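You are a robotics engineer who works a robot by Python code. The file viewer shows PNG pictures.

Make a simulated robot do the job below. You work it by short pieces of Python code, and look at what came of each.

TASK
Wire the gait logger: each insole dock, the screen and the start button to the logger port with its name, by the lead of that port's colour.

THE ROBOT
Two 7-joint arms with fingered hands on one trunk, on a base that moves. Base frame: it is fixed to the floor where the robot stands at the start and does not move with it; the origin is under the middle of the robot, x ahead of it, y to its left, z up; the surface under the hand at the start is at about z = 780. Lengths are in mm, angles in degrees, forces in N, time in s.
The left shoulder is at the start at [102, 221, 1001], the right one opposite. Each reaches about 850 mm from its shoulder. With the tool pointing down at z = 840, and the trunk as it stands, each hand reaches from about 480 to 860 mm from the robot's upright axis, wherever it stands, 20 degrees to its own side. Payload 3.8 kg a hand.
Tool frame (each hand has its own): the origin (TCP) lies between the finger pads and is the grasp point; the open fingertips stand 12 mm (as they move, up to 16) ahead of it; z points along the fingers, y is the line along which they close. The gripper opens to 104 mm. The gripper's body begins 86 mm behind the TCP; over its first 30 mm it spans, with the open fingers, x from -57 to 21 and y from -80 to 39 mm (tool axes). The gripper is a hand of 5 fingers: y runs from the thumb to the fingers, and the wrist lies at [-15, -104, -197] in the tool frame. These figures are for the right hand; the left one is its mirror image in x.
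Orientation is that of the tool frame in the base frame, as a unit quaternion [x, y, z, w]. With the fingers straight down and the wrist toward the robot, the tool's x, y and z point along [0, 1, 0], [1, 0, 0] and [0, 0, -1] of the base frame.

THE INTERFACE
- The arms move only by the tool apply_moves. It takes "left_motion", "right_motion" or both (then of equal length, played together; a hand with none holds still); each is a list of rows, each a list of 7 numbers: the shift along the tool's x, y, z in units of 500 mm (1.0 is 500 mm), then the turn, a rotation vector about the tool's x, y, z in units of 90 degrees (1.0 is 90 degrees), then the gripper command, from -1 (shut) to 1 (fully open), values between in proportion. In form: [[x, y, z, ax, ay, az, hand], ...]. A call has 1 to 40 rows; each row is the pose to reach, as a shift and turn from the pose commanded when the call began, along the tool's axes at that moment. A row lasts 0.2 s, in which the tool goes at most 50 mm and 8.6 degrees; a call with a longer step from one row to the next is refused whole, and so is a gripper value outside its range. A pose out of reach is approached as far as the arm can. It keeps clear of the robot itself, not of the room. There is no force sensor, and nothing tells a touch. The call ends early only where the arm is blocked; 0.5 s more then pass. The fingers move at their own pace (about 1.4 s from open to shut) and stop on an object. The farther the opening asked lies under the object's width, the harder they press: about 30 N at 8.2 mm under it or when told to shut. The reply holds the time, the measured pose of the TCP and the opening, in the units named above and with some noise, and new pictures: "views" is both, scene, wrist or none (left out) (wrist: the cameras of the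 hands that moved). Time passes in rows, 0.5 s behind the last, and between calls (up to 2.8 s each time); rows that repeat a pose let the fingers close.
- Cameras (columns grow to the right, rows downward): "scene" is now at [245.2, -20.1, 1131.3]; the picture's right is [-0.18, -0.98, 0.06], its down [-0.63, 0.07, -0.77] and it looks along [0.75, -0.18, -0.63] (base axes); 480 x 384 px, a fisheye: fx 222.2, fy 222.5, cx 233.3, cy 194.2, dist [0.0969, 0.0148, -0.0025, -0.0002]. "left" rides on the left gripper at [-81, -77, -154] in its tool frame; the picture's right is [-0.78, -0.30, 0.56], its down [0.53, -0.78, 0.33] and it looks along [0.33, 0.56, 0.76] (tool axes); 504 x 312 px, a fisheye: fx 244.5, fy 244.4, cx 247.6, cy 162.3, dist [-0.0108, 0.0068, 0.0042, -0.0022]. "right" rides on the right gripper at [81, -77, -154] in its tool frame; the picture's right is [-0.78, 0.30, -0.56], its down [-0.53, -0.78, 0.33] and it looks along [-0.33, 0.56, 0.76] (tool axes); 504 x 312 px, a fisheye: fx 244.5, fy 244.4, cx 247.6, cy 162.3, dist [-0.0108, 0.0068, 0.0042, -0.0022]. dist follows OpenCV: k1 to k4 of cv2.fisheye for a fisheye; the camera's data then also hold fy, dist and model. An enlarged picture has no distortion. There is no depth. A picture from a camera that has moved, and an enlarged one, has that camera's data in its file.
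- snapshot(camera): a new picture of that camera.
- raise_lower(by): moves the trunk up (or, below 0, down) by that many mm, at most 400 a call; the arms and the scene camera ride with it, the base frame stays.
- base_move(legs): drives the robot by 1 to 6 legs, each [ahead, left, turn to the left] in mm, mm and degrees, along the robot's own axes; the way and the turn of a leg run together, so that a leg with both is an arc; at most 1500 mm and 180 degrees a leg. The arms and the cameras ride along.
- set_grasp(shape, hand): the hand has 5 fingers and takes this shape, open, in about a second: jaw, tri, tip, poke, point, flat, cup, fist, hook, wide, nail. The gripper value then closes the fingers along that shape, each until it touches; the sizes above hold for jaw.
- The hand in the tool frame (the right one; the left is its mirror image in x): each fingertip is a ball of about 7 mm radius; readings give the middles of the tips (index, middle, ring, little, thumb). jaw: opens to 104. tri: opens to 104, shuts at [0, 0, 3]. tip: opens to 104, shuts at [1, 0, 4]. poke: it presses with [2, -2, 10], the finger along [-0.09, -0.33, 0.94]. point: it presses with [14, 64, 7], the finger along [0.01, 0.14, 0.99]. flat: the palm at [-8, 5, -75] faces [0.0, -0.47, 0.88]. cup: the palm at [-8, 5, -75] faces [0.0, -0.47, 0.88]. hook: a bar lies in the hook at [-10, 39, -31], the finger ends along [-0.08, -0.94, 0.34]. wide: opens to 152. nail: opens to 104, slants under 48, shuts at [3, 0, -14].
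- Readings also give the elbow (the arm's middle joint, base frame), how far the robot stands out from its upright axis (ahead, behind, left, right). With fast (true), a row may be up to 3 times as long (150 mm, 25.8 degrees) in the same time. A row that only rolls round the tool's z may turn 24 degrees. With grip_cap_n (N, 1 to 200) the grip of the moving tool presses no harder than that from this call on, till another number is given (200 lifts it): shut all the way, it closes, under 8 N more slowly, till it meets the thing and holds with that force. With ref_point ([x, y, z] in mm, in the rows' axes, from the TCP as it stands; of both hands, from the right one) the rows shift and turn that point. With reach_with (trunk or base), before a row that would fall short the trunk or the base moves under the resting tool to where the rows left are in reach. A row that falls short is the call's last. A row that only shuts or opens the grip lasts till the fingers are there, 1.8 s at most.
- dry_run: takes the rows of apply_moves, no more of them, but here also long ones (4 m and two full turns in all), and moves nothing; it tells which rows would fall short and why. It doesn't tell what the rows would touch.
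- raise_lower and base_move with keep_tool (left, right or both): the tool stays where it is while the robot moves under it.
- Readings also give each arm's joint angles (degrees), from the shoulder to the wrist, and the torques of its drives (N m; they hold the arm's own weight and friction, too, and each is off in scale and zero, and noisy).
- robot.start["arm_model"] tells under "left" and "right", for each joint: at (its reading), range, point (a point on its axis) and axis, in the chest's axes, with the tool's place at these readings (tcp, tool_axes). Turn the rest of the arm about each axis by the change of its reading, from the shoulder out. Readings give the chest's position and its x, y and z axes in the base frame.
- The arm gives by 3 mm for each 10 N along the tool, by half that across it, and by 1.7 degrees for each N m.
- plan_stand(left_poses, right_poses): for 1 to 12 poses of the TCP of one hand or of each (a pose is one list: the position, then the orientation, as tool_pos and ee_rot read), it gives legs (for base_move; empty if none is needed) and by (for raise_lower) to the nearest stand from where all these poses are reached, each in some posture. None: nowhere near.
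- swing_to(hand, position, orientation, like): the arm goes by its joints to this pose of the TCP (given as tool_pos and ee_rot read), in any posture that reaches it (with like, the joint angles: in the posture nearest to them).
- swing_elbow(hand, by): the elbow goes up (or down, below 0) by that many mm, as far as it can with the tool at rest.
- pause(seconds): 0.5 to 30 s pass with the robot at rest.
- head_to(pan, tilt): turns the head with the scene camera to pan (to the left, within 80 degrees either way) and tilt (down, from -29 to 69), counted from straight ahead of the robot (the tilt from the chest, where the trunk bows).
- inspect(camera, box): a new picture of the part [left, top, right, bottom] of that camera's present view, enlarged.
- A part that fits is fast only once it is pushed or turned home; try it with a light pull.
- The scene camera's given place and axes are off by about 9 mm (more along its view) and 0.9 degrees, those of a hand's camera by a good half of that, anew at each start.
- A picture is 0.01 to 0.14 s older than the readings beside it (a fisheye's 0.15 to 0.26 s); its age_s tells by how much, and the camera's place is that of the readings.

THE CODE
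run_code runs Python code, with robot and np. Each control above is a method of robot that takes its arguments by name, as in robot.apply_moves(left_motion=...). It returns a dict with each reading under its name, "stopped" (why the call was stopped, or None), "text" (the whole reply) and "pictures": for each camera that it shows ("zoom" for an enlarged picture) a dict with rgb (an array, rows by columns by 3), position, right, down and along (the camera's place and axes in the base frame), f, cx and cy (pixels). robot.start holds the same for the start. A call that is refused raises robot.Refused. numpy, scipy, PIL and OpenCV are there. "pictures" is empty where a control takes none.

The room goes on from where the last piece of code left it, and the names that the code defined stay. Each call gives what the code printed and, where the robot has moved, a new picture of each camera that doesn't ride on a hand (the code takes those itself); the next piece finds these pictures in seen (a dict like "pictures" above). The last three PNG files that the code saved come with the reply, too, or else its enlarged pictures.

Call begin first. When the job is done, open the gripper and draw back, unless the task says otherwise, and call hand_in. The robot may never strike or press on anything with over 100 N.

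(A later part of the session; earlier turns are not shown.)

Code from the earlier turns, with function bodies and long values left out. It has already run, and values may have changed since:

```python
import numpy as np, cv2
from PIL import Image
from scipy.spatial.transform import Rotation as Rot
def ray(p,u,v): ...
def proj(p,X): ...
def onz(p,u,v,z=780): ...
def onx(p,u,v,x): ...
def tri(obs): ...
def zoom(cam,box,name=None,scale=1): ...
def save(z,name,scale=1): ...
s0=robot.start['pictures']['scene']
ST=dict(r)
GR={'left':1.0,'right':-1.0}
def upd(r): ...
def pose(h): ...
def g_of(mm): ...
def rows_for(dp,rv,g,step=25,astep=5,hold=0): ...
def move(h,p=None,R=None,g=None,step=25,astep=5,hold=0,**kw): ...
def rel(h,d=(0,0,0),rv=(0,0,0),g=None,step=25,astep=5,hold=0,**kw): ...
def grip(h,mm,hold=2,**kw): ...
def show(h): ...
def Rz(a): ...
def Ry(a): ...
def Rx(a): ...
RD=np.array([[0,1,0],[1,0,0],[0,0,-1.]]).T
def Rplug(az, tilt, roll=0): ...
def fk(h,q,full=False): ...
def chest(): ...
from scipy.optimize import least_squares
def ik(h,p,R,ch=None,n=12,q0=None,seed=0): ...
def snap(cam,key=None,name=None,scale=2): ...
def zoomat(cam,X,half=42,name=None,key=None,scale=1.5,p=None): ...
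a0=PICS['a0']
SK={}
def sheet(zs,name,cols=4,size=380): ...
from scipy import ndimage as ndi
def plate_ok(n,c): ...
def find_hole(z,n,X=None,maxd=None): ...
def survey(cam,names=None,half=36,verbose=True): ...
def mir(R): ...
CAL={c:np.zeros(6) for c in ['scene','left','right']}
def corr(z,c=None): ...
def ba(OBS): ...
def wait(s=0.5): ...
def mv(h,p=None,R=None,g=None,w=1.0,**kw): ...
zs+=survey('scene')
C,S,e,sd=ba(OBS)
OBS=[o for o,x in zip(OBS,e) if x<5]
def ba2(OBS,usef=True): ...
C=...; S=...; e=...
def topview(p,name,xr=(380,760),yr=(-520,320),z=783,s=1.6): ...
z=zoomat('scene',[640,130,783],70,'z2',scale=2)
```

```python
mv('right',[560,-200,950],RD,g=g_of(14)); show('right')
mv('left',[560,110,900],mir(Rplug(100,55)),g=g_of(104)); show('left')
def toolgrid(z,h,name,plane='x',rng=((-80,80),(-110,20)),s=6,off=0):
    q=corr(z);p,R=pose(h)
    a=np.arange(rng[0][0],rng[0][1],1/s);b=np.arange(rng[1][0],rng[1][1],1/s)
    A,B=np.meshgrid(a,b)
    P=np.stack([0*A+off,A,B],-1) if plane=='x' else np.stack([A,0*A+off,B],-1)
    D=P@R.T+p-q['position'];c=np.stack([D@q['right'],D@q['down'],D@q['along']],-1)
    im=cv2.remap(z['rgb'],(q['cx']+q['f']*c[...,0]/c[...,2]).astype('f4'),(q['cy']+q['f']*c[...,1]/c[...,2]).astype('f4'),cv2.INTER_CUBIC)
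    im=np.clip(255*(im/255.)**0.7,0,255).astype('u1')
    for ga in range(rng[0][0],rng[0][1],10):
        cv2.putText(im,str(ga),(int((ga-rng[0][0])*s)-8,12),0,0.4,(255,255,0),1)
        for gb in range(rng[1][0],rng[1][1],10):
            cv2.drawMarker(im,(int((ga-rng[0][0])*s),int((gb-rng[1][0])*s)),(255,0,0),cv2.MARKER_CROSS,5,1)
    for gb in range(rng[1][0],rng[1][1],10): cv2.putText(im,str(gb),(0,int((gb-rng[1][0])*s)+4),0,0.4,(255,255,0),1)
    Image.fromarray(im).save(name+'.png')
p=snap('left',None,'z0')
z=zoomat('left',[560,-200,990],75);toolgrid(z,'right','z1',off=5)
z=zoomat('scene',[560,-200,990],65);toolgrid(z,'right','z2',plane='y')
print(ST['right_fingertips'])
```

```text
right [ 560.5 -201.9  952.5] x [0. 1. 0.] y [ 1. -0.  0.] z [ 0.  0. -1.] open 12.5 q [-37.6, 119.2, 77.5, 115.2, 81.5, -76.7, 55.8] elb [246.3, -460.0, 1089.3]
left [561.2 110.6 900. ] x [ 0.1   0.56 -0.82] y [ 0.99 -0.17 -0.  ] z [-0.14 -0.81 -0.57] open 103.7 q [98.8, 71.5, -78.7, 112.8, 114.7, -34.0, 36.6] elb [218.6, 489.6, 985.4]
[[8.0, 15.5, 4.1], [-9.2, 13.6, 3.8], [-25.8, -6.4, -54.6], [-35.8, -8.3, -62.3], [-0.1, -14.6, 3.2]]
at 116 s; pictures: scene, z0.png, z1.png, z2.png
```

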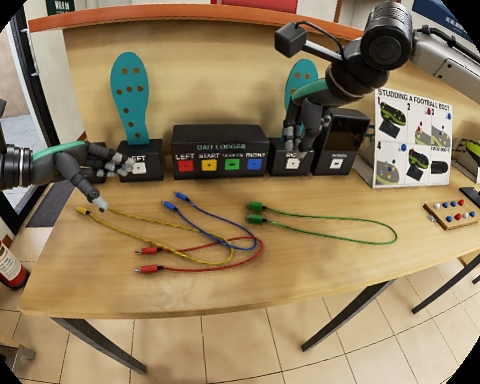

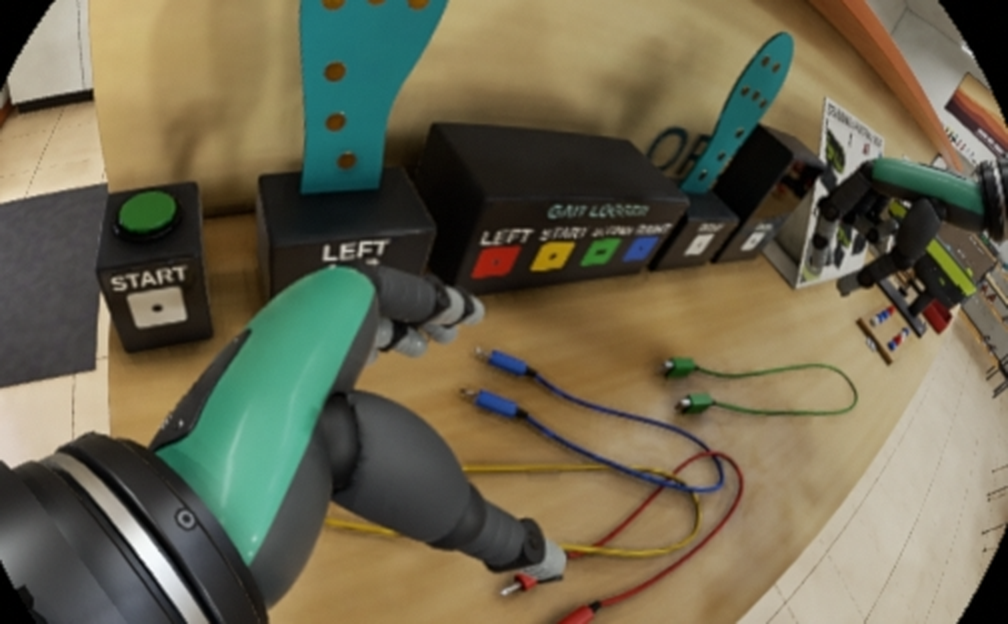

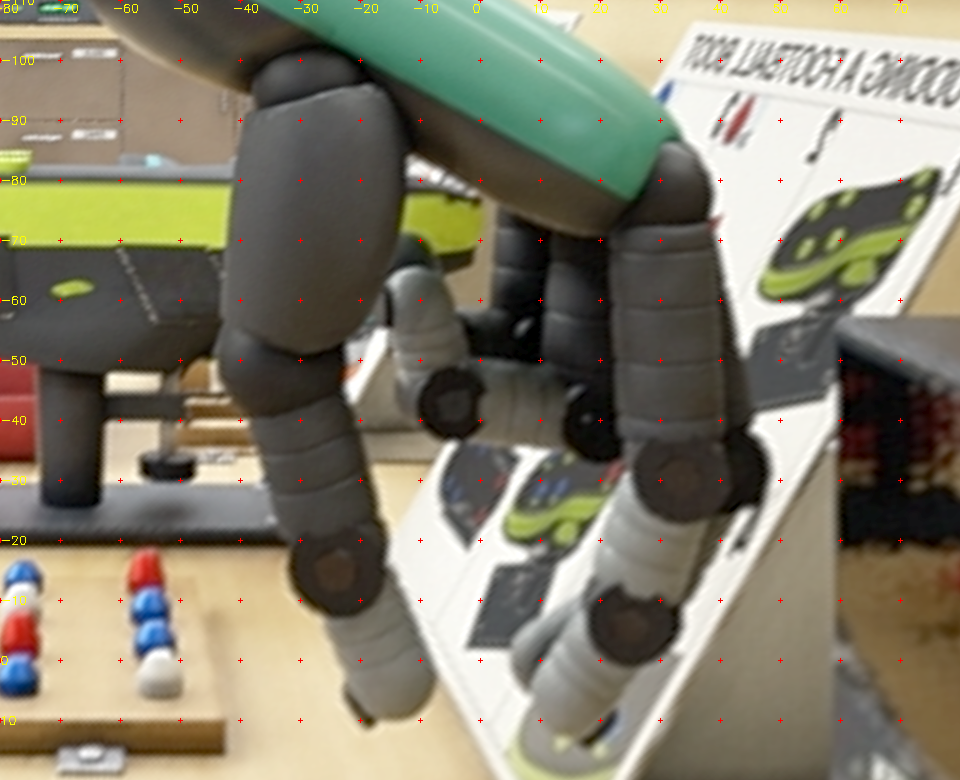

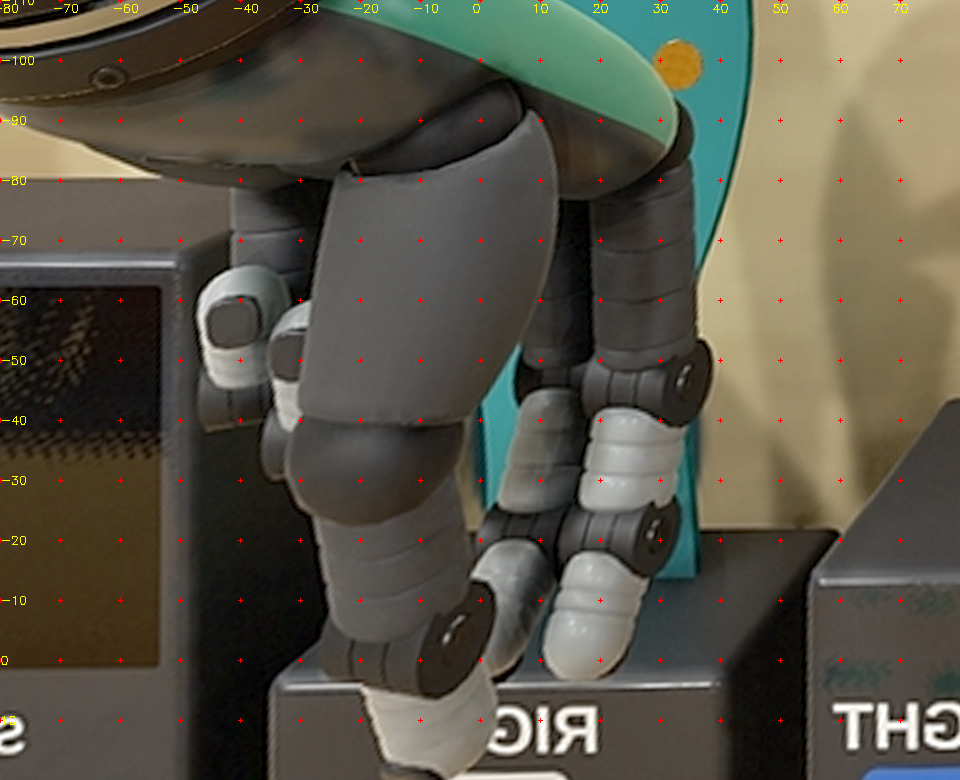

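```python
pl=snap('left','l1'); ps=snap('scene','s1')
s0['cam']='scene';a0['cam']='right'
q0=corr(s0);ql=corr(pl);qa=corr(a0)
fx=lambda y:718+0.0248*y
def onface(q,u,v):
    X=onx(q,u,v,715)
    return onx(q,u,v,fx(X[1]))
for n,(u,v) in dict(scrTL=(333.5,115),scrTR=(370,119),logTL=(172,143),logTR=(268.5,142),dockTL=(115,152),dockTR=(161,151),stTL=(70,155),stTR=(97,155)).items(): print(n,onface(q0,u,v))
print('ins L low dot',tri([(q0,139,136),(ql,346/2,160/2)]))
print('ins R dots',tri([(q0,299.5,73),(qa,772/2,70/2)]))
print('wall',onz(q0,110,163),onz(ql,230/2,215/2))
for u,v in [(110,75),(148,85),(127,52),(285,85),(319,80),(305,58)]: print(onx(q0,u,v,755))
mv('right',[560,-230,870],RD)
p=snap('left')
z=zoomat('left',[490,-150,1020],55);toolgrid(z,'right','z1',off=90,rng=((-160,0),(-240,-100)))
z=zoomat('scene',[490,-150,1020],75);toolgrid(z,'right','z2',plane='y',off=-90,rng=((0,160),(-240,-100)))
save(p,'z0',2)
```

```text
scrTL [ 708.85 -364.48  968.15]
scrTR [ 705.76 -484.06  968.46]
logTL [718.56  22.93 888.57]
logTR [ 712.86 -206.48  888.24]
dockTL [721.91 160.33 872.49]
dockTR [719.24  50.42 868.86]
stTL [724.72 276.83 873.09]
stTR [723.04 206.97 867.62]
ins L low dot (array([773.4 , 108.84, 885.68]), [np.float64(0.1596571031016376), np.float64(0.15965710310184567)])
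ins R dots (array([ 735.51, -261.67, 1051.66]), [np.float64(1.6555945601765578), np.float64(1.6555945601763924)])
wall [829.08 224.83 780.  ] [859.97 183.49 780.  ]
[ 755.    147.68 1040.73]
[ 755.     68.51 1013.69]
[ 755.    105.5  1084.74]
[ 755.   -240.93 1018.76]
[ 755.   -328.04 1039.66]
[ 755.   -278.8  1086.08]
at 118 s; pictures: scene, z1.png, z2.png, z0.png
```

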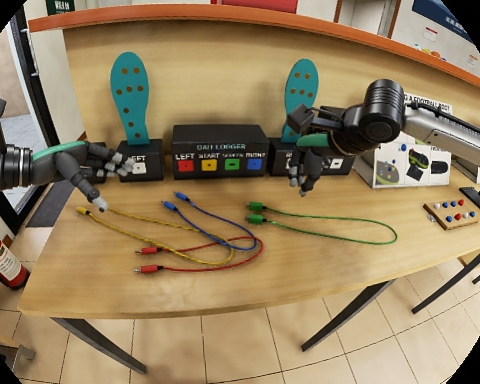

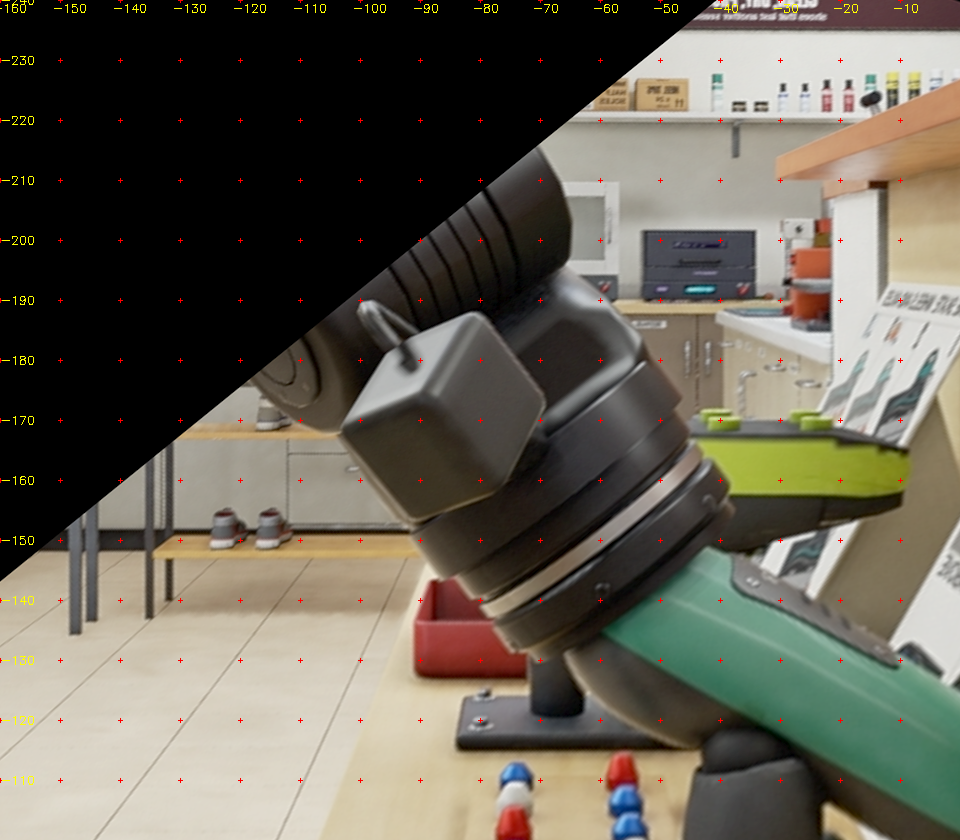

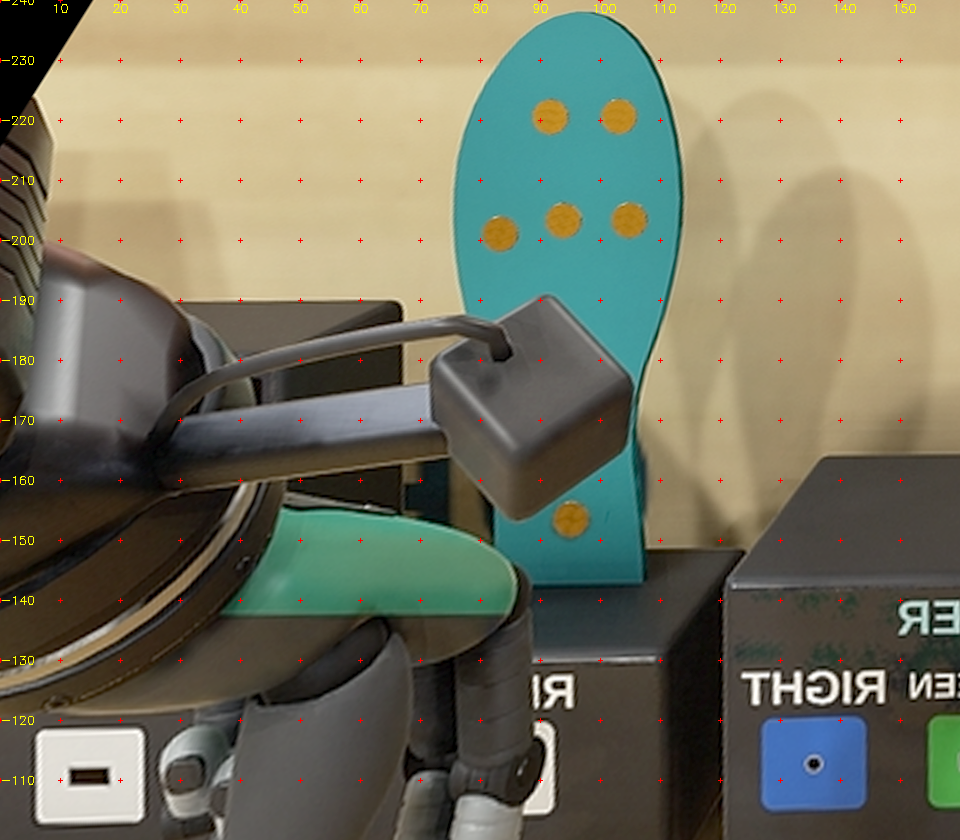

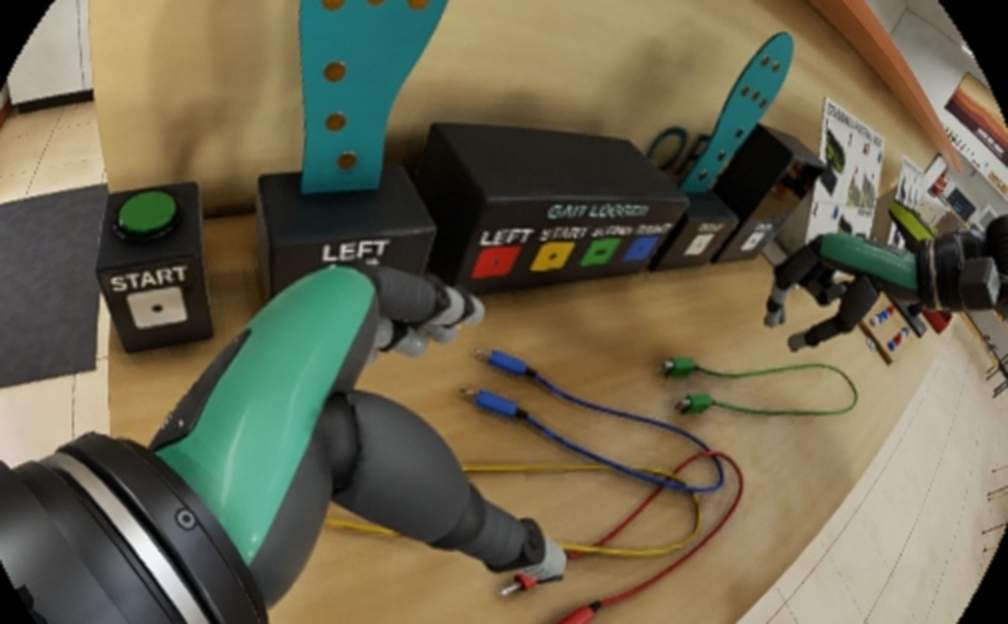

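```python
def boxlines(x0,x1,w,h):
    c=[np.array([x,y,z]) for x in(x0,x1) for y in(-w/2,w/2) for z in(-h/2,h/2)]
    return [np.array([c[i],c[j]]) for i in range(8) for j in range(i+1,8) if bin(i^j).count('1')==1]
def cyllines(x0,x1,r,cam,r1=None):
    r1=r if r1 is None else r1
    t=np.linspace(0,2*np.pi,33)
    L=[np.c_[0*t+x,rr*np.cos(t),rr*np.sin(t)] for x,rr in((x0,r),(x1,r1))]
    n=np.cross([1,0,0],cam);n/=np.linalg.norm(n)
    return L+[np.array([[x0,0,0]+s*r*n,[x1,0,0]+s*r1*n]) for s in(-1,1)]
DIM=dict(g=dict(L=30,w=22,h=14,Lp=10,pw=13,ph=5.5),b=dict(L=30,r=7,Lp=14,rp=1.9),y=dict(L=30,r=7,Lp=9.5,rp=2.75))
DIM['r']=DIM['b']
def pluglines(k,cam):
    d=DIM[k]
    if k=='g': return boxlines(-d['L'],0,d['w'],d['h'])+boxlines(0,d['Lp'],d['pw'],d['ph'])
    return cyllines(-d['L'],0,d['r'],cam)+cyllines(0,d['Lp'],d['rp'],cam)
def Rp(az,el=0,roll=0): return Rz(az)@Ry(-el)@Rx(roll)
def over(z,plugs=(),pts=(),scale=2,grid=True,gamma=0.8,crop=None):
    q=corr(z);a=z['rgb'];x0=y0=0
    if crop is not None:
        c=proj(q,crop[0]);hh=int(crop[1]*q['f']/((crop[0]-q['position'])@q['along']));x0=int(c[0])-hh;y0=int(c[1])-hh
        a=np.array(Image.fromarray(a).crop((x0,y0,x0+2*hh,y0+2*hh)));scale=scale*504/(2*hh)
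    im=cv2.resize(a,None,fx=scale,fy=scale,interpolation=cv2.INTER_CUBIC)
    im=np.clip(255*(im/255.)**gamma,0,255).astype('u1')
    T=lambda uv:(np.array(uv)-[x0,y0]+.5)*scale-.5
    if grid:
        st=50 if crop is None else 20
        for u in range(0,a.shape[1]+x0+1,st):
            cv2.putText(im,str(u),(int(T((u,0))[0])-10,12),0,0.4,(255,255,255),1);cv2.putText(im,str(u),(0,int(T((0,u))[1])+4),0,0.4,(255,255,255),1)
            for v in range(0,a.shape[0]+y0+1,st): cv2.drawMarker(im,tuple(int(round(t)) for t in T((u,v))),(255,255,255),cv2.MARKER_CROSS,4,1)
    for k,P,R in plugs:
        for l in pluglines(k,R.T@(q['position']-P)):
            uv=np.array([T(proj(q,P+R@x)) for x in l])
            cv2.polylines(im,[(uv*16).astype('i4')],False,(255,0,255),1,cv2.LINE_AA,4)
    for X in pts: cv2.drawMarker(im,tuple(int(round(t)) for t in T(proj(q,X))),(0,255,255),cv2.MARKER_CROSS,11,1)
    return im
def row(ims,name):
    H=max(i.shape[0] for i in ims)
    Image.fromarray(np.hstack([np.pad(i,((0,H-i.shape[0]),(0,0),(0,0))) for i in ims])).save(name+'.png')
mv('right',[590,-215,860],RD)
G1=[zoomat(c,[580,-155,790],h) for c,h in [('right',45),('left',30),('scene',28)]]
for i,z in enumerate(G1): row([over(z)],f'z{i}')
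```

```text
at 120 s; pictures: scene, z0.png, z1.png, z2.png
```

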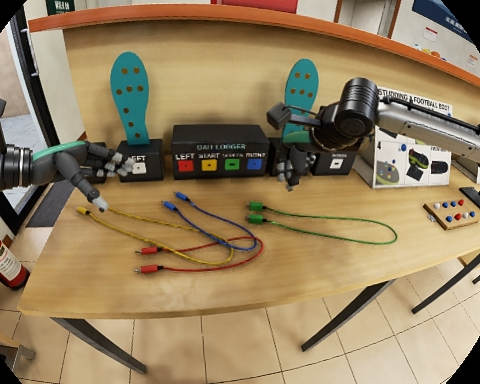

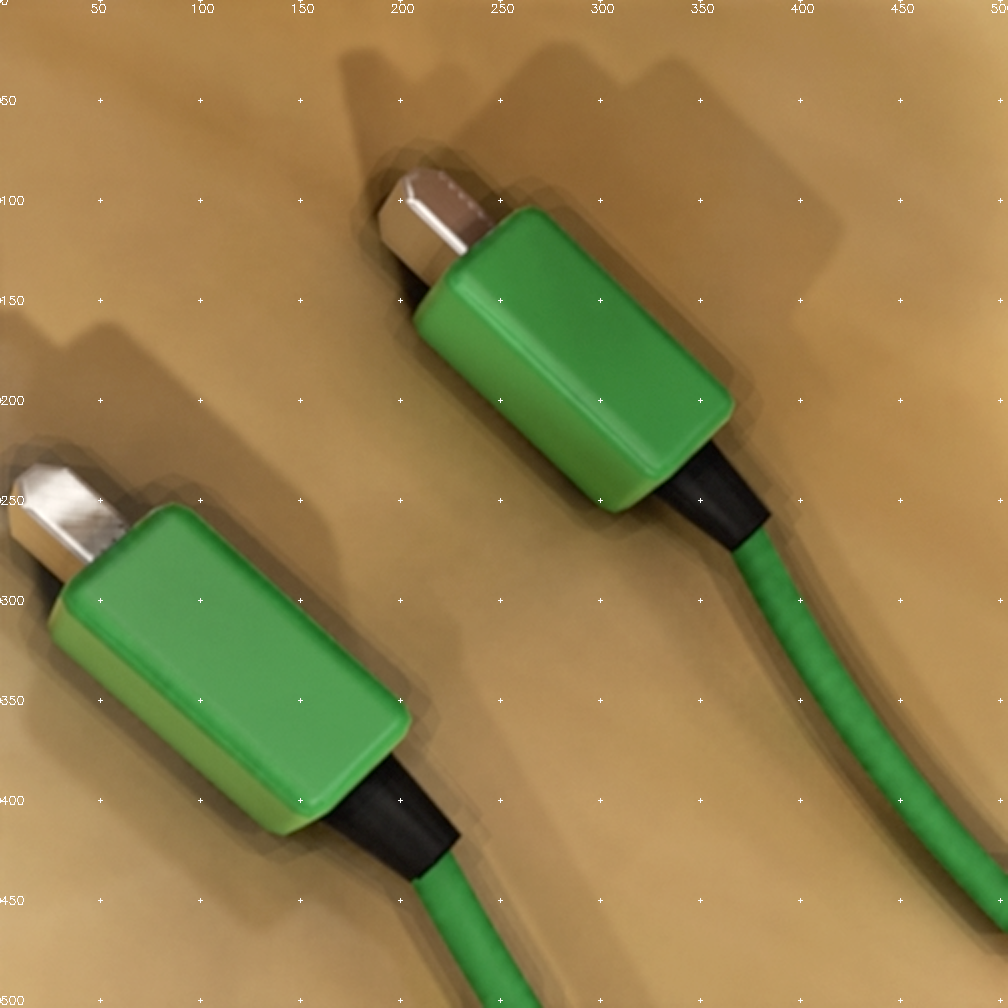

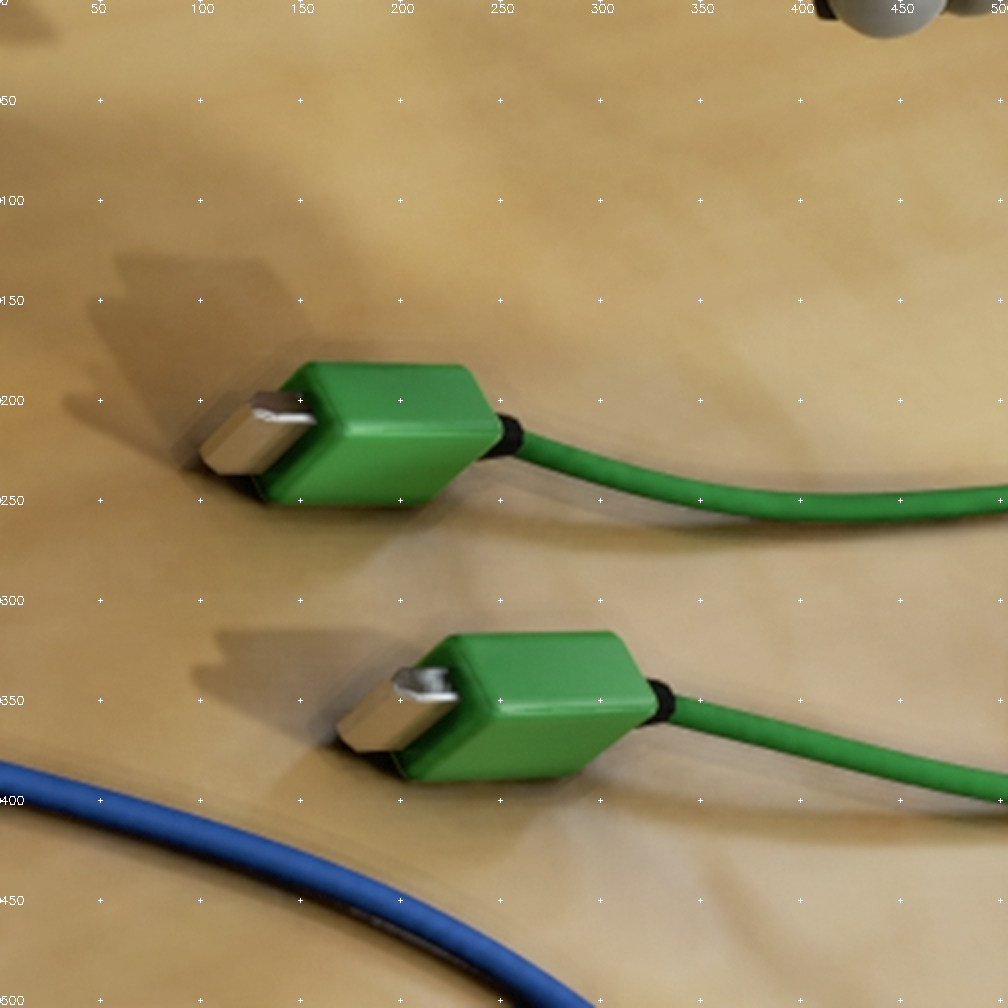

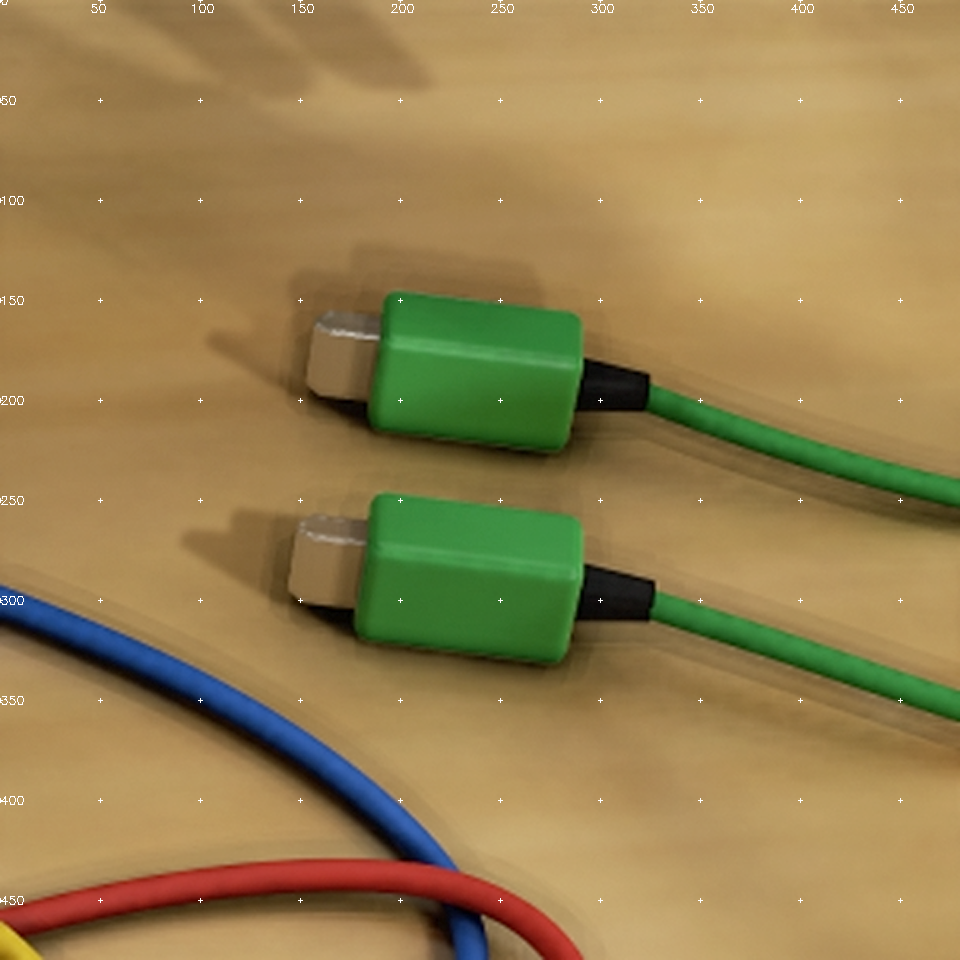

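```python
from scipy.spatial import ConvexHull
def cscore(a,k):
    a=cv2.GaussianBlur(a.astype('f4'),(0,0),0.8)+4;r,g,b=a[...,0],a[...,1],a[...,2]
    if k=='g': return np.minimum((g-r)/(g+r)-0.04,(g-b)/(g+b)-0.08)
    if k=='b': return (b-r)/(b+r)-0.13
    if k=='r': return (r-g)/(r+g)-0.36
    if k=='y': return np.minimum((g-b)/(g+b)-0.52,g/r-0.62)
def bodypts(k,d=None):
    d=d or DIM[k];e=d.get('e',1.5 if k=='g' else 1.0)
    if k=='g':
        s=np.array([[i,j,l] for i in(-1,-.45,0,.45,1) for j in(-1,-.45,0,.45,1) for l in(-1,-.45,0,.45,1) if max(abs(i),abs(j),abs(l))==1],float);s/=np.linalg.norm(s,axis=1)[:,None]
        out=[]
        for sx in(-1,1):
            for sy in(-1,1):
                for sz in(-1,1):
                    sg=np.array([sx,sy,sz]);m=(s*sg>=0).all(1)
                    out.append(np.array([-d['L']/2,0,0])+sg*(np.array([d['L'],d['w'],d['h']])/2-e)+e*s[m])
        return np.vstack(out)
    t=np.linspace(0,2*np.pi,48,endpoint=False);out=[]
    for a in np.radians([0,30,60,90]):
        rr=d['r']-e+e*np.cos(a)
        for x in(-e+e*np.sin(a),-d['L']+e-e*np.sin(a)): out.append(np.c_[0*t+x,rr*np.cos(t),rr*np.sin(t)])
    return np.vstack(out)
def projN(q,X):
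    D=X-q['position'];w=D@q['along']
    return np.c_[q['cx']+q['f']*(D@q['right'])/w,q['cy']+q['f']*(D@q['down'])/w]
def contour(z,k,P,R,margin=6):
    q=corr(z);s=q['f']/((P-q['position'])@q['along'])
    sc=cscore(z['rgb'],k);U=3
    m=(cv2.resize(sc,None,fx=U,fy=U,interpolation=cv2.INTER_LINEAR)>0).astype('u1')
    n=int(5*s*U)|1
    mo=cv2.morphologyEx(m,cv2.MORPH_OPEN,cv2.getStructuringElement(cv2.MORPH_ELLIPSE,(max(3,n//3)|1,)*2))
    reg=np.zeros_like(m);uv=(projN(q,P+bodypts(k)@R.T)+.5)*U-.5
    cv2.fillConvexPoly(reg,cv2.convexHull(uv.astype('i4')),1)
    lab,N=ndi.label(mo);keep=np.zeros_like(m)
    for i in range(1,N+1):
        c=lab==i
        if (c&(reg>0)).sum()>0.45*c.sum() and c.sum()>6*s*s*U*U: keep[c]=1
    if keep.sum()==0: return np.zeros((0,2)),s
    cs=np.vstack([c[:,0,:] for c in cv2.findContours(keep,cv2.RETR_EXTERNAL,cv2.CHAIN_APPROX_NONE)[0]]).astype(float)
    eq=ConvexHull(cs).equations;dd=(cs@eq[:,:2].T+eq[:,2]).max(1)
    ok=(dd>-(0.2*s+0.5)*U)&(cs.min(1)>4)&(cs[:,0]<m.shape[1]-5)&(cs[:,1]<m.shape[0]-5)
    cs=(cs[ok][::6]+.5)/U-.5
    return cs,s
def sdist(q,X,cs):
    eq=ConvexHull(projN(q,X)).equations
    return (cs@eq[:,:2].T+eq[:,2]).max(1)
def fitplug(zs,k,P,ang,dims=(),zfix=None,picks=(),it=2,verbose=True,prior=(30,30,30)):
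    P=np.array(P,float);ang=np.array(ang,float);qs=[corr(z) for z in zs];d=dict(DIM[k]);P00=P.copy();a00=ang.copy()
    for _ in range(it):
        CS=[contour(z,k,P,Rp(*ang)) for z in zs]
        def res(x):
            dd=dict(d);dd.update(zip(dims,x[6:]));R=Rp(*x[3:6]);X=x[:3]+bodypts(k,dd)@R.T;r=[]
            for q,(cs,s) in zip(qs,CS):
                if len(cs): r.append(sdist(q,X,cs)/s/0.25*np.sqrt(40/max(len(cs),40)))
            for i,uv,loc in picks:
                r.append((proj(qs[i],x[:3]+R@np.array(loc,float))-uv)/CS[i][1]/0.15)
            r.append((x[3:6]-a00)/np.array(prior));r.append((x[:3]-P00)/30)
            if zfix is not None: r.append([(x[2]-zfix)/0.2,x[4]/0.3])
            return np.concatenate(r)
        x=np.r_[P,ang,[d[n] for n in dims]]
        for ls,fs in(('soft_l1',.3),('cauchy',.25)): x=least_squares(res,x,loss=ls,f_scale=fs,diff_step=None,x_scale=1.0).x
        P,ang=x[:3],x[3:6];d.update(zip(dims,x[6:]))
    X=P+bodypts(k,d)@Rp(*ang).T
    if verbose: print(k,'P',P,'ang',ang,{n:round(d[n],2) for n in dims},[(len(cs),round(float(np.median(np.abs(sdist(q,X,cs)))/s),2)) if len(cs) else 0 for q,(cs,s) in zip(qs,CS)])
    return P,ang
for uvs in [[(230,135),(150,216),(188,175)],[(50,283),(222,353),(180,278)]]:
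    X,e=tri([(corr(z),*uv) for z,uv in zip(G1,uvs)]);print(X,e)
    P,a=fitplug(G1,'g',X,[80,0,90],dims=('L','w','h'))
B1=[zoomat(c,[640,20,787],h) for c,h in [('left',36),('scene',28)]]
for i,z in enumerate(B1): row([over(z)],f'z{i}')
```

```text
[ 595.16 -143.02  793.28] [np.float64(0.3444317564365086), np.float64(0.6345175486518988), np.float64(0.5466869427009391)]
g P [ 597.57 -143.6   790.07] ang [73.5  -0.18 84.12] {'L': np.float64(28.21), 'w': np.float64(16.77), 'h': np.float64(13.18)} [(174, 0.07), (122, 0.85), (149, 0.05)]
[ 557.53 -132.    793.24] [np.float64(0.6444676257838342), np.float64(0.7370979989696816), np.float64(0.45901114935137793)]
g P [ 559.22 -132.25  790.33] ang [73.82  0.13 85.85] {'L': np.float64(28.43), 'w': np.float64(16.96), 'h': np.float64(12.94)} [(195, 0.04), (131, 0.84), (150, 0.05)]
at 120 s; pictures: z0.png, z1.png
```

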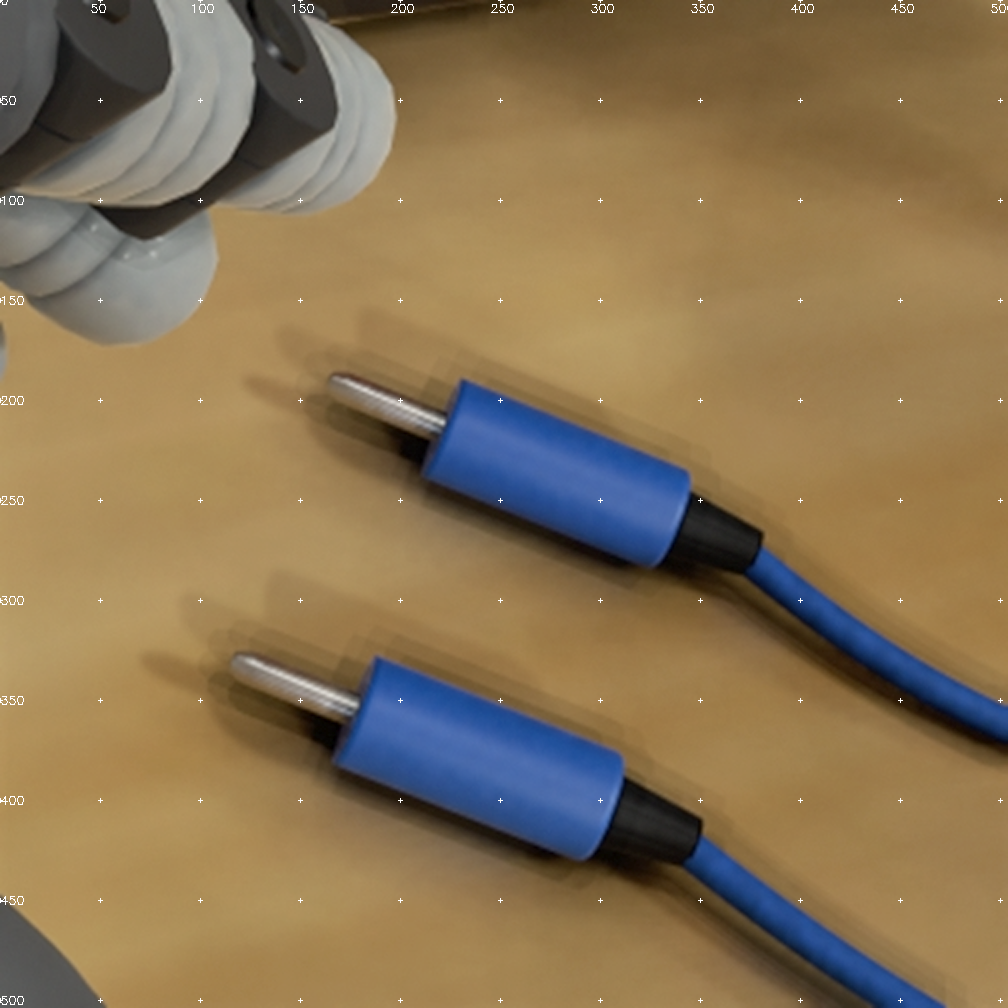

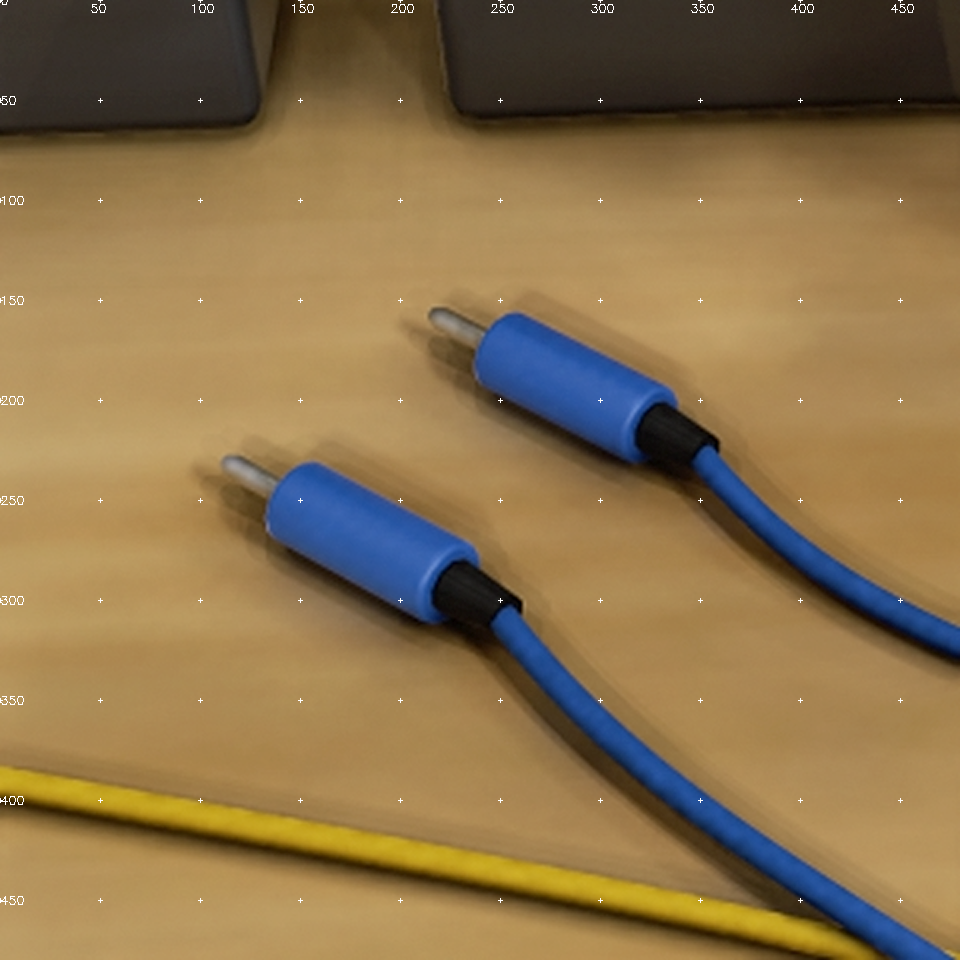

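```python
def fitplug(zs,k,P,ang,dims=(),zfix=None,picks=(),it=2,verbose=True,prior=(30,30,30),off=0.7):
    P=np.array(P,float);ang=np.array(ang,float);qs=[corr(z) for z in zs];d=dict(DIM[k]);P00=P.copy();a00=ang.copy();nd=len(dims);O=np.zeros((len(zs),2))
    off=np.ones(len(zs))*off
    def shifted(O): return [dict(q,position=q['position']+o[0]*q['right']+o[1]*q['down']) for q,o in zip(qs,O)]
    for _ in range(it):
        CS=[contour(z,k,P,Rp(*ang)) for z in zs]
        def res(x,ls,fs):
            dd=dict(d);dd.update(zip(dims,x[6:6+nd]));R=Rp(*x[3:6]);X=x[:3]+bodypts(k,dd)@R.T;r=[];O=x[6+nd:].reshape(-1,2);Q=shifted(O)
            for q,(cs,s) in zip(Q,CS):
                if len(cs):
                    e=sdist(q,X,cs)/s/fs
                    e=np.sign(e)*np.sqrt(2*(np.sqrt(1+e*e)-1) if ls==0 else np.log1p(e*e))*fs
                    r.append(e/0.2*np.sqrt(40/max(len(cs),40)))
            for i,uv,loc in picks:
                r.append((proj(Q[i],x[:3]+R@np.array(loc,float))-uv)/CS[i][1]/0.12)
            r.append((x[3:6]-a00)/np.array(prior));r.append((x[:3]-P00)/30);r.append((O/off[:,None]).ravel())
            if zfix is not None: r.append([(x[2]-zfix)/0.2,x[4]/0.3])
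            return np.concatenate(r)
        x=np.r_[P,ang,[d[n] for n in dims],O.ravel()]
        for ls,fs in((0,.4),(1,.2)): x=least_squares(res,x,args=(ls,fs),max_nfev=40).x
        P,ang=x[:3],x[3:6];d.update(zip(dims,x[6:6+nd]));O=x[6+nd:].reshape(-1,2)
    X=P+bodypts(k,d)@Rp(*ang).T
    fitplug.Q=shifted(O);fitplug.CS=CS
    if verbose: print(k,'P',P,'ang',ang,{n:round(float(d[n]),2) for n in dims},'off',O.ravel(),[(len(cs),round(float(np.median(np.abs(sdist(q,X,cs)))/s),2)) if len(cs) else 0 for q,(cs,s) in zip(fitplug.Q,CS)])
    return P,ang
PL={}
PL['g1']=fitplug(G1,'g',[597.5,-143.6,790],[74,0,90],dims=('L','w','h'))
PL['g2']=fitplug(G1,'g',[559.2,-132.2,790],[74,0,90],dims=('L','w','h'))
for n,tips,bases in [('b1',[(164,190),(214,155)],[(221,213),(250,174)]),('b2',[(115,329),(110,229)],[(177,355),(147,249)])]:
    T,e=tri([(corr(z),*uv) for z,uv in zip(B1,tips)]);X,e2=tri([(corr(z),*uv) for z,uv in zip(B1,bases)]);print(T,e,X,e2)
    PL[n]=fitplug(B1,'b',X,[45,0,0],dims=('L','r'))
    print('tip local',Rp(*PL[n][1]).T@(tri([(q,*uv) for q,uv in zip(fitplug.Q,tips)])[0]-PL[n][0]))
```

```text
g P [ 596.53 -143.16  791.17] ang [74.69  1.35 88.14] {'L': 28.02, 'w': 17.57, 'h': 11.97} off [-0.35  0.51  0.06 -0.61 -0.14 -0.  ] [(174, 0.08), (122, 0.05), (149, 0.08)]
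g P [ 558.38 -132.1   791.3 ] ang [74.53  1.44 90.36] {'L': 28.06, 'w': 17.69, 'h': 11.68} off [-0.36  0.53  0.04 -0.63 -0.09  0.01] [(195, 0.09), (131, 0.07), (150, 0.09)]
[664.27  27.85 788.47] [np.float64(0.5030894346762473), np.float64(0.5030894346761953)] [655.32  17.62 788.11] [np.float64(0.39304772728305915), np.float64(0.3930477272830495)]
b P [655.19  17.7  788.17] ang [47.74  0.17 10.14] {'L': 28.12, 'r': 5.84} off [ 0.15 -0.41 -0.18  0.39] [(158, 0.04), (108, 0.04)]
tip local [13.62  0.14  0.22]
[634.86  54.54 788.51] [np.float64(0.37035410191846496), np.float64(0.3703541019185173)] [625.65  44.38 788.37] [np.float64(0.5077795483865342), np.float64(0.5077795483866272)]
b P [625.32  44.23 788.61] ang [48.55  0.98  6.8 ] {'L': 27.78, 'r': 5.86} off [ 0.13 -0.37 -0.17  0.36] [(175, 0.04), (112, 0.06)]
tip local [14.04 -0.4  -0.34]
at 120 s; pictures: none, as the robot has not moved
```

```python
DIM['g']=dict(L=28,w=17.8,h=11.9,Lp=10,pw=12,ph=4.5);DIM['b']=DIM['r']=dict(L=28,r=5.9,Lp=14,rp=1.75);DIM['y']=dict(L=28,r=5.9,Lp=9.5,rp=2.75)
TZ=782.3
def fine(h,p,R=None,n=2,tol=0.25,**kw):
    for i in range(n):
        p0,R0=pose(h)
        if np.linalg.norm(p0-p)<tol and (R is None or np.degrees(Rot.from_matrix(R0.T@R).magnitude())<0.3): break
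        mv(h,p,R,w=0.7,**kw)
    return pose(h)[0]-p
upd(robot.set_grasp(shape='poke',hand='right'))
GR['right']=1.0
print(ST['right_fingertips'],ST['right_opening'])
R=Rplug(74.6,0); mv('right',[573,-152,850],R)
print(ST['right_fingertips'],ST['right_opening'])
tipl=np.array(ST['right_fingertips'][0])
ax=Rp(74.6)[:,0]; nrm=R[:,1]
c1=PL['g1'][0]-14*ax;c2=PL['g2'][0]-14*ax
mid=(c1+c2)/2;mid[2]=TZ+35
print(fine('right',mid-R@tipl,R))
zs=[zoomat('right',mid-[0,0,20],55),zoomat('left',mid-[0,0,10],40)]
row([over(z,scale=1.5,grid=False,pts=[mid]) for z in zs],'z0')
```

```text
[[2.2, 6.5, 4.9], [-8.9, -3.5, -44.7], [-25.5, -7.2, -51.3], [-39.3, -9.1, -55.0], [11.6, 0.3, -38.9]] 0.0
[[3.1, -0.1, 3.0], [-8.5, -4.4, -47.4], [-25.6, -6.9, -54.4], [-36.8, -8.1, -62.3], [5.6, -3.1, -41.3]] 0.0
[0.39 1.24 0.  ]
at 127 s; pictures: scene, z0.png
```

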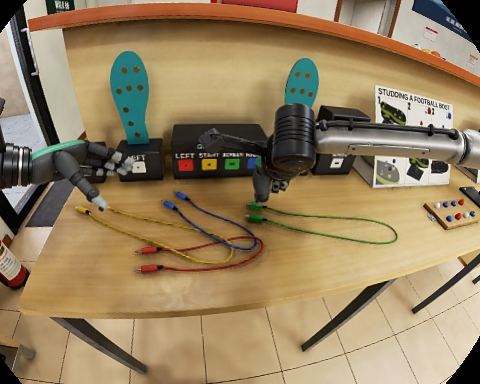

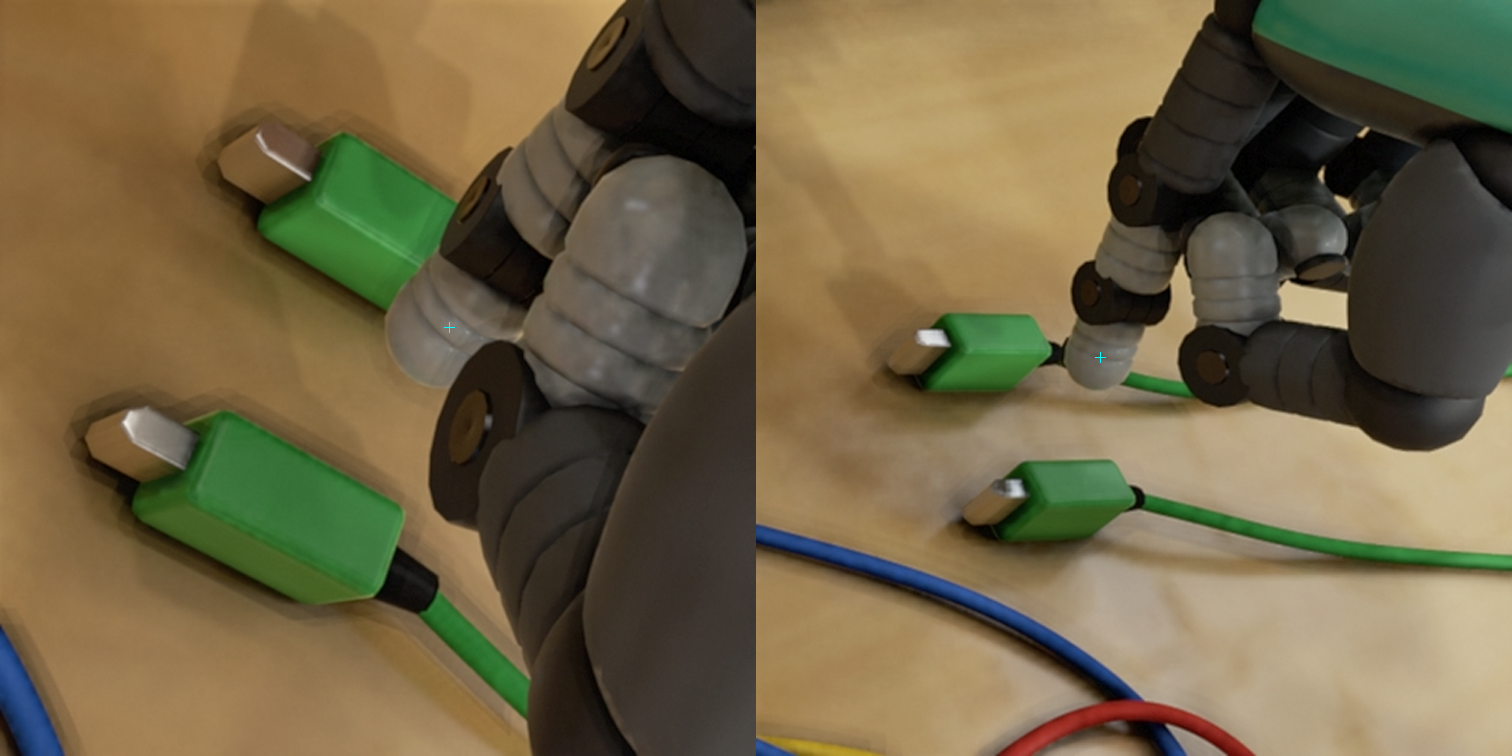

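```python
def at(c,s,h): X=c+s*nrm; X[2]=TZ+h; return X-R@tipl
mv('right',at(c1,-16,16.5),R,step=8)
mv('right',at(c1,-13,16.5),R,step=3,w=0)
mv('right',at(c1,1,21),R,step=2)
print(pose('right')[0]-at(c1,1,21))
zs=[zoomat('left',c1,36)]
mv('right',at(c1,-5,45),R,step=8)
zs+=[zoomat('left',c1,36)]
row([over(z,scale=1.5,grid=False) for z in zs],'z0')
```

```text
[0.05 1.23 0.1 ]
at 135 s; pictures: scene, z0.png
```

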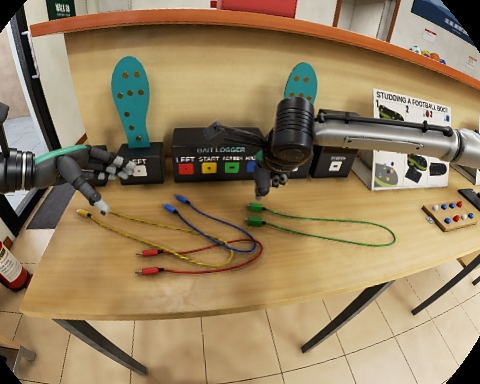

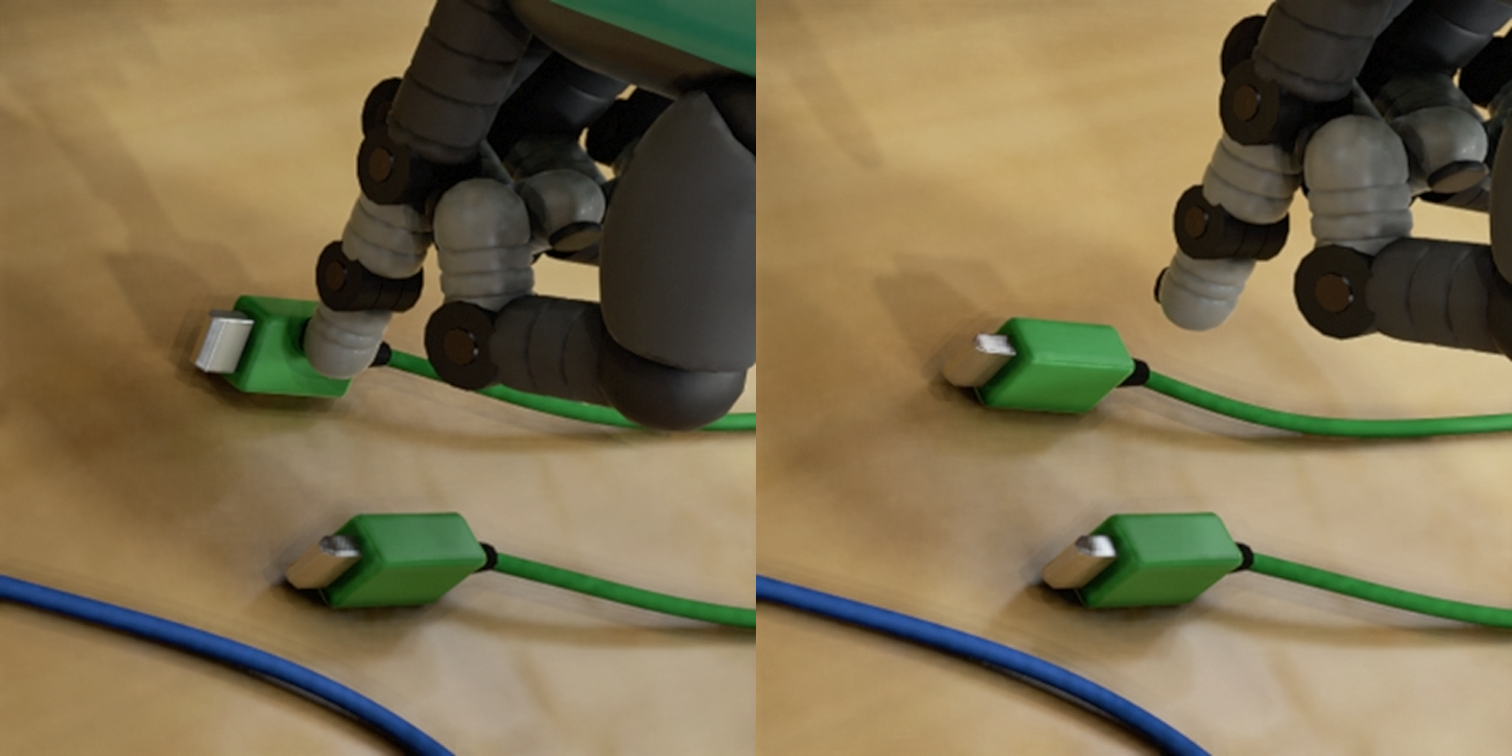

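```python
print(ST['chest position'],ST['chest axes'],ST['head pan, tilt'])
mv('right',at(c1,-16,30),R,step=8,w=0.5)
mv('right',at(c1,-16,16.5),R,step=8)
mv('right',at(c1,-13,16.5),R,step=3,w=0.5)
mv('right',at(c1,1,20.5),R,step=2,w=0.5)
mv('right',at(c1,8,20),R,step=2,w=0.5)
zs=[zoomat('left',c1,36)]
mv('right',at(c1,13,19),R,step=2)
zs+=[zoomat('left',c1,36),zoomat('scene',[540,-320,785],90)]
wait(3)
mv('right',at(c1,13,45),R,step=3)
zs+=[zoomat('left',c1,36)]
sheet(zs,'z0',2,600)
```

```text
[62.5, 0.1, 1019.3] [[0.9483, 0.0, -0.3175], [0.0, 1.0, 0.0], [0.3175, 0.0, 0.9483]] [-11.0, 20.8]
at 152 s; pictures: scene, z0.png
```

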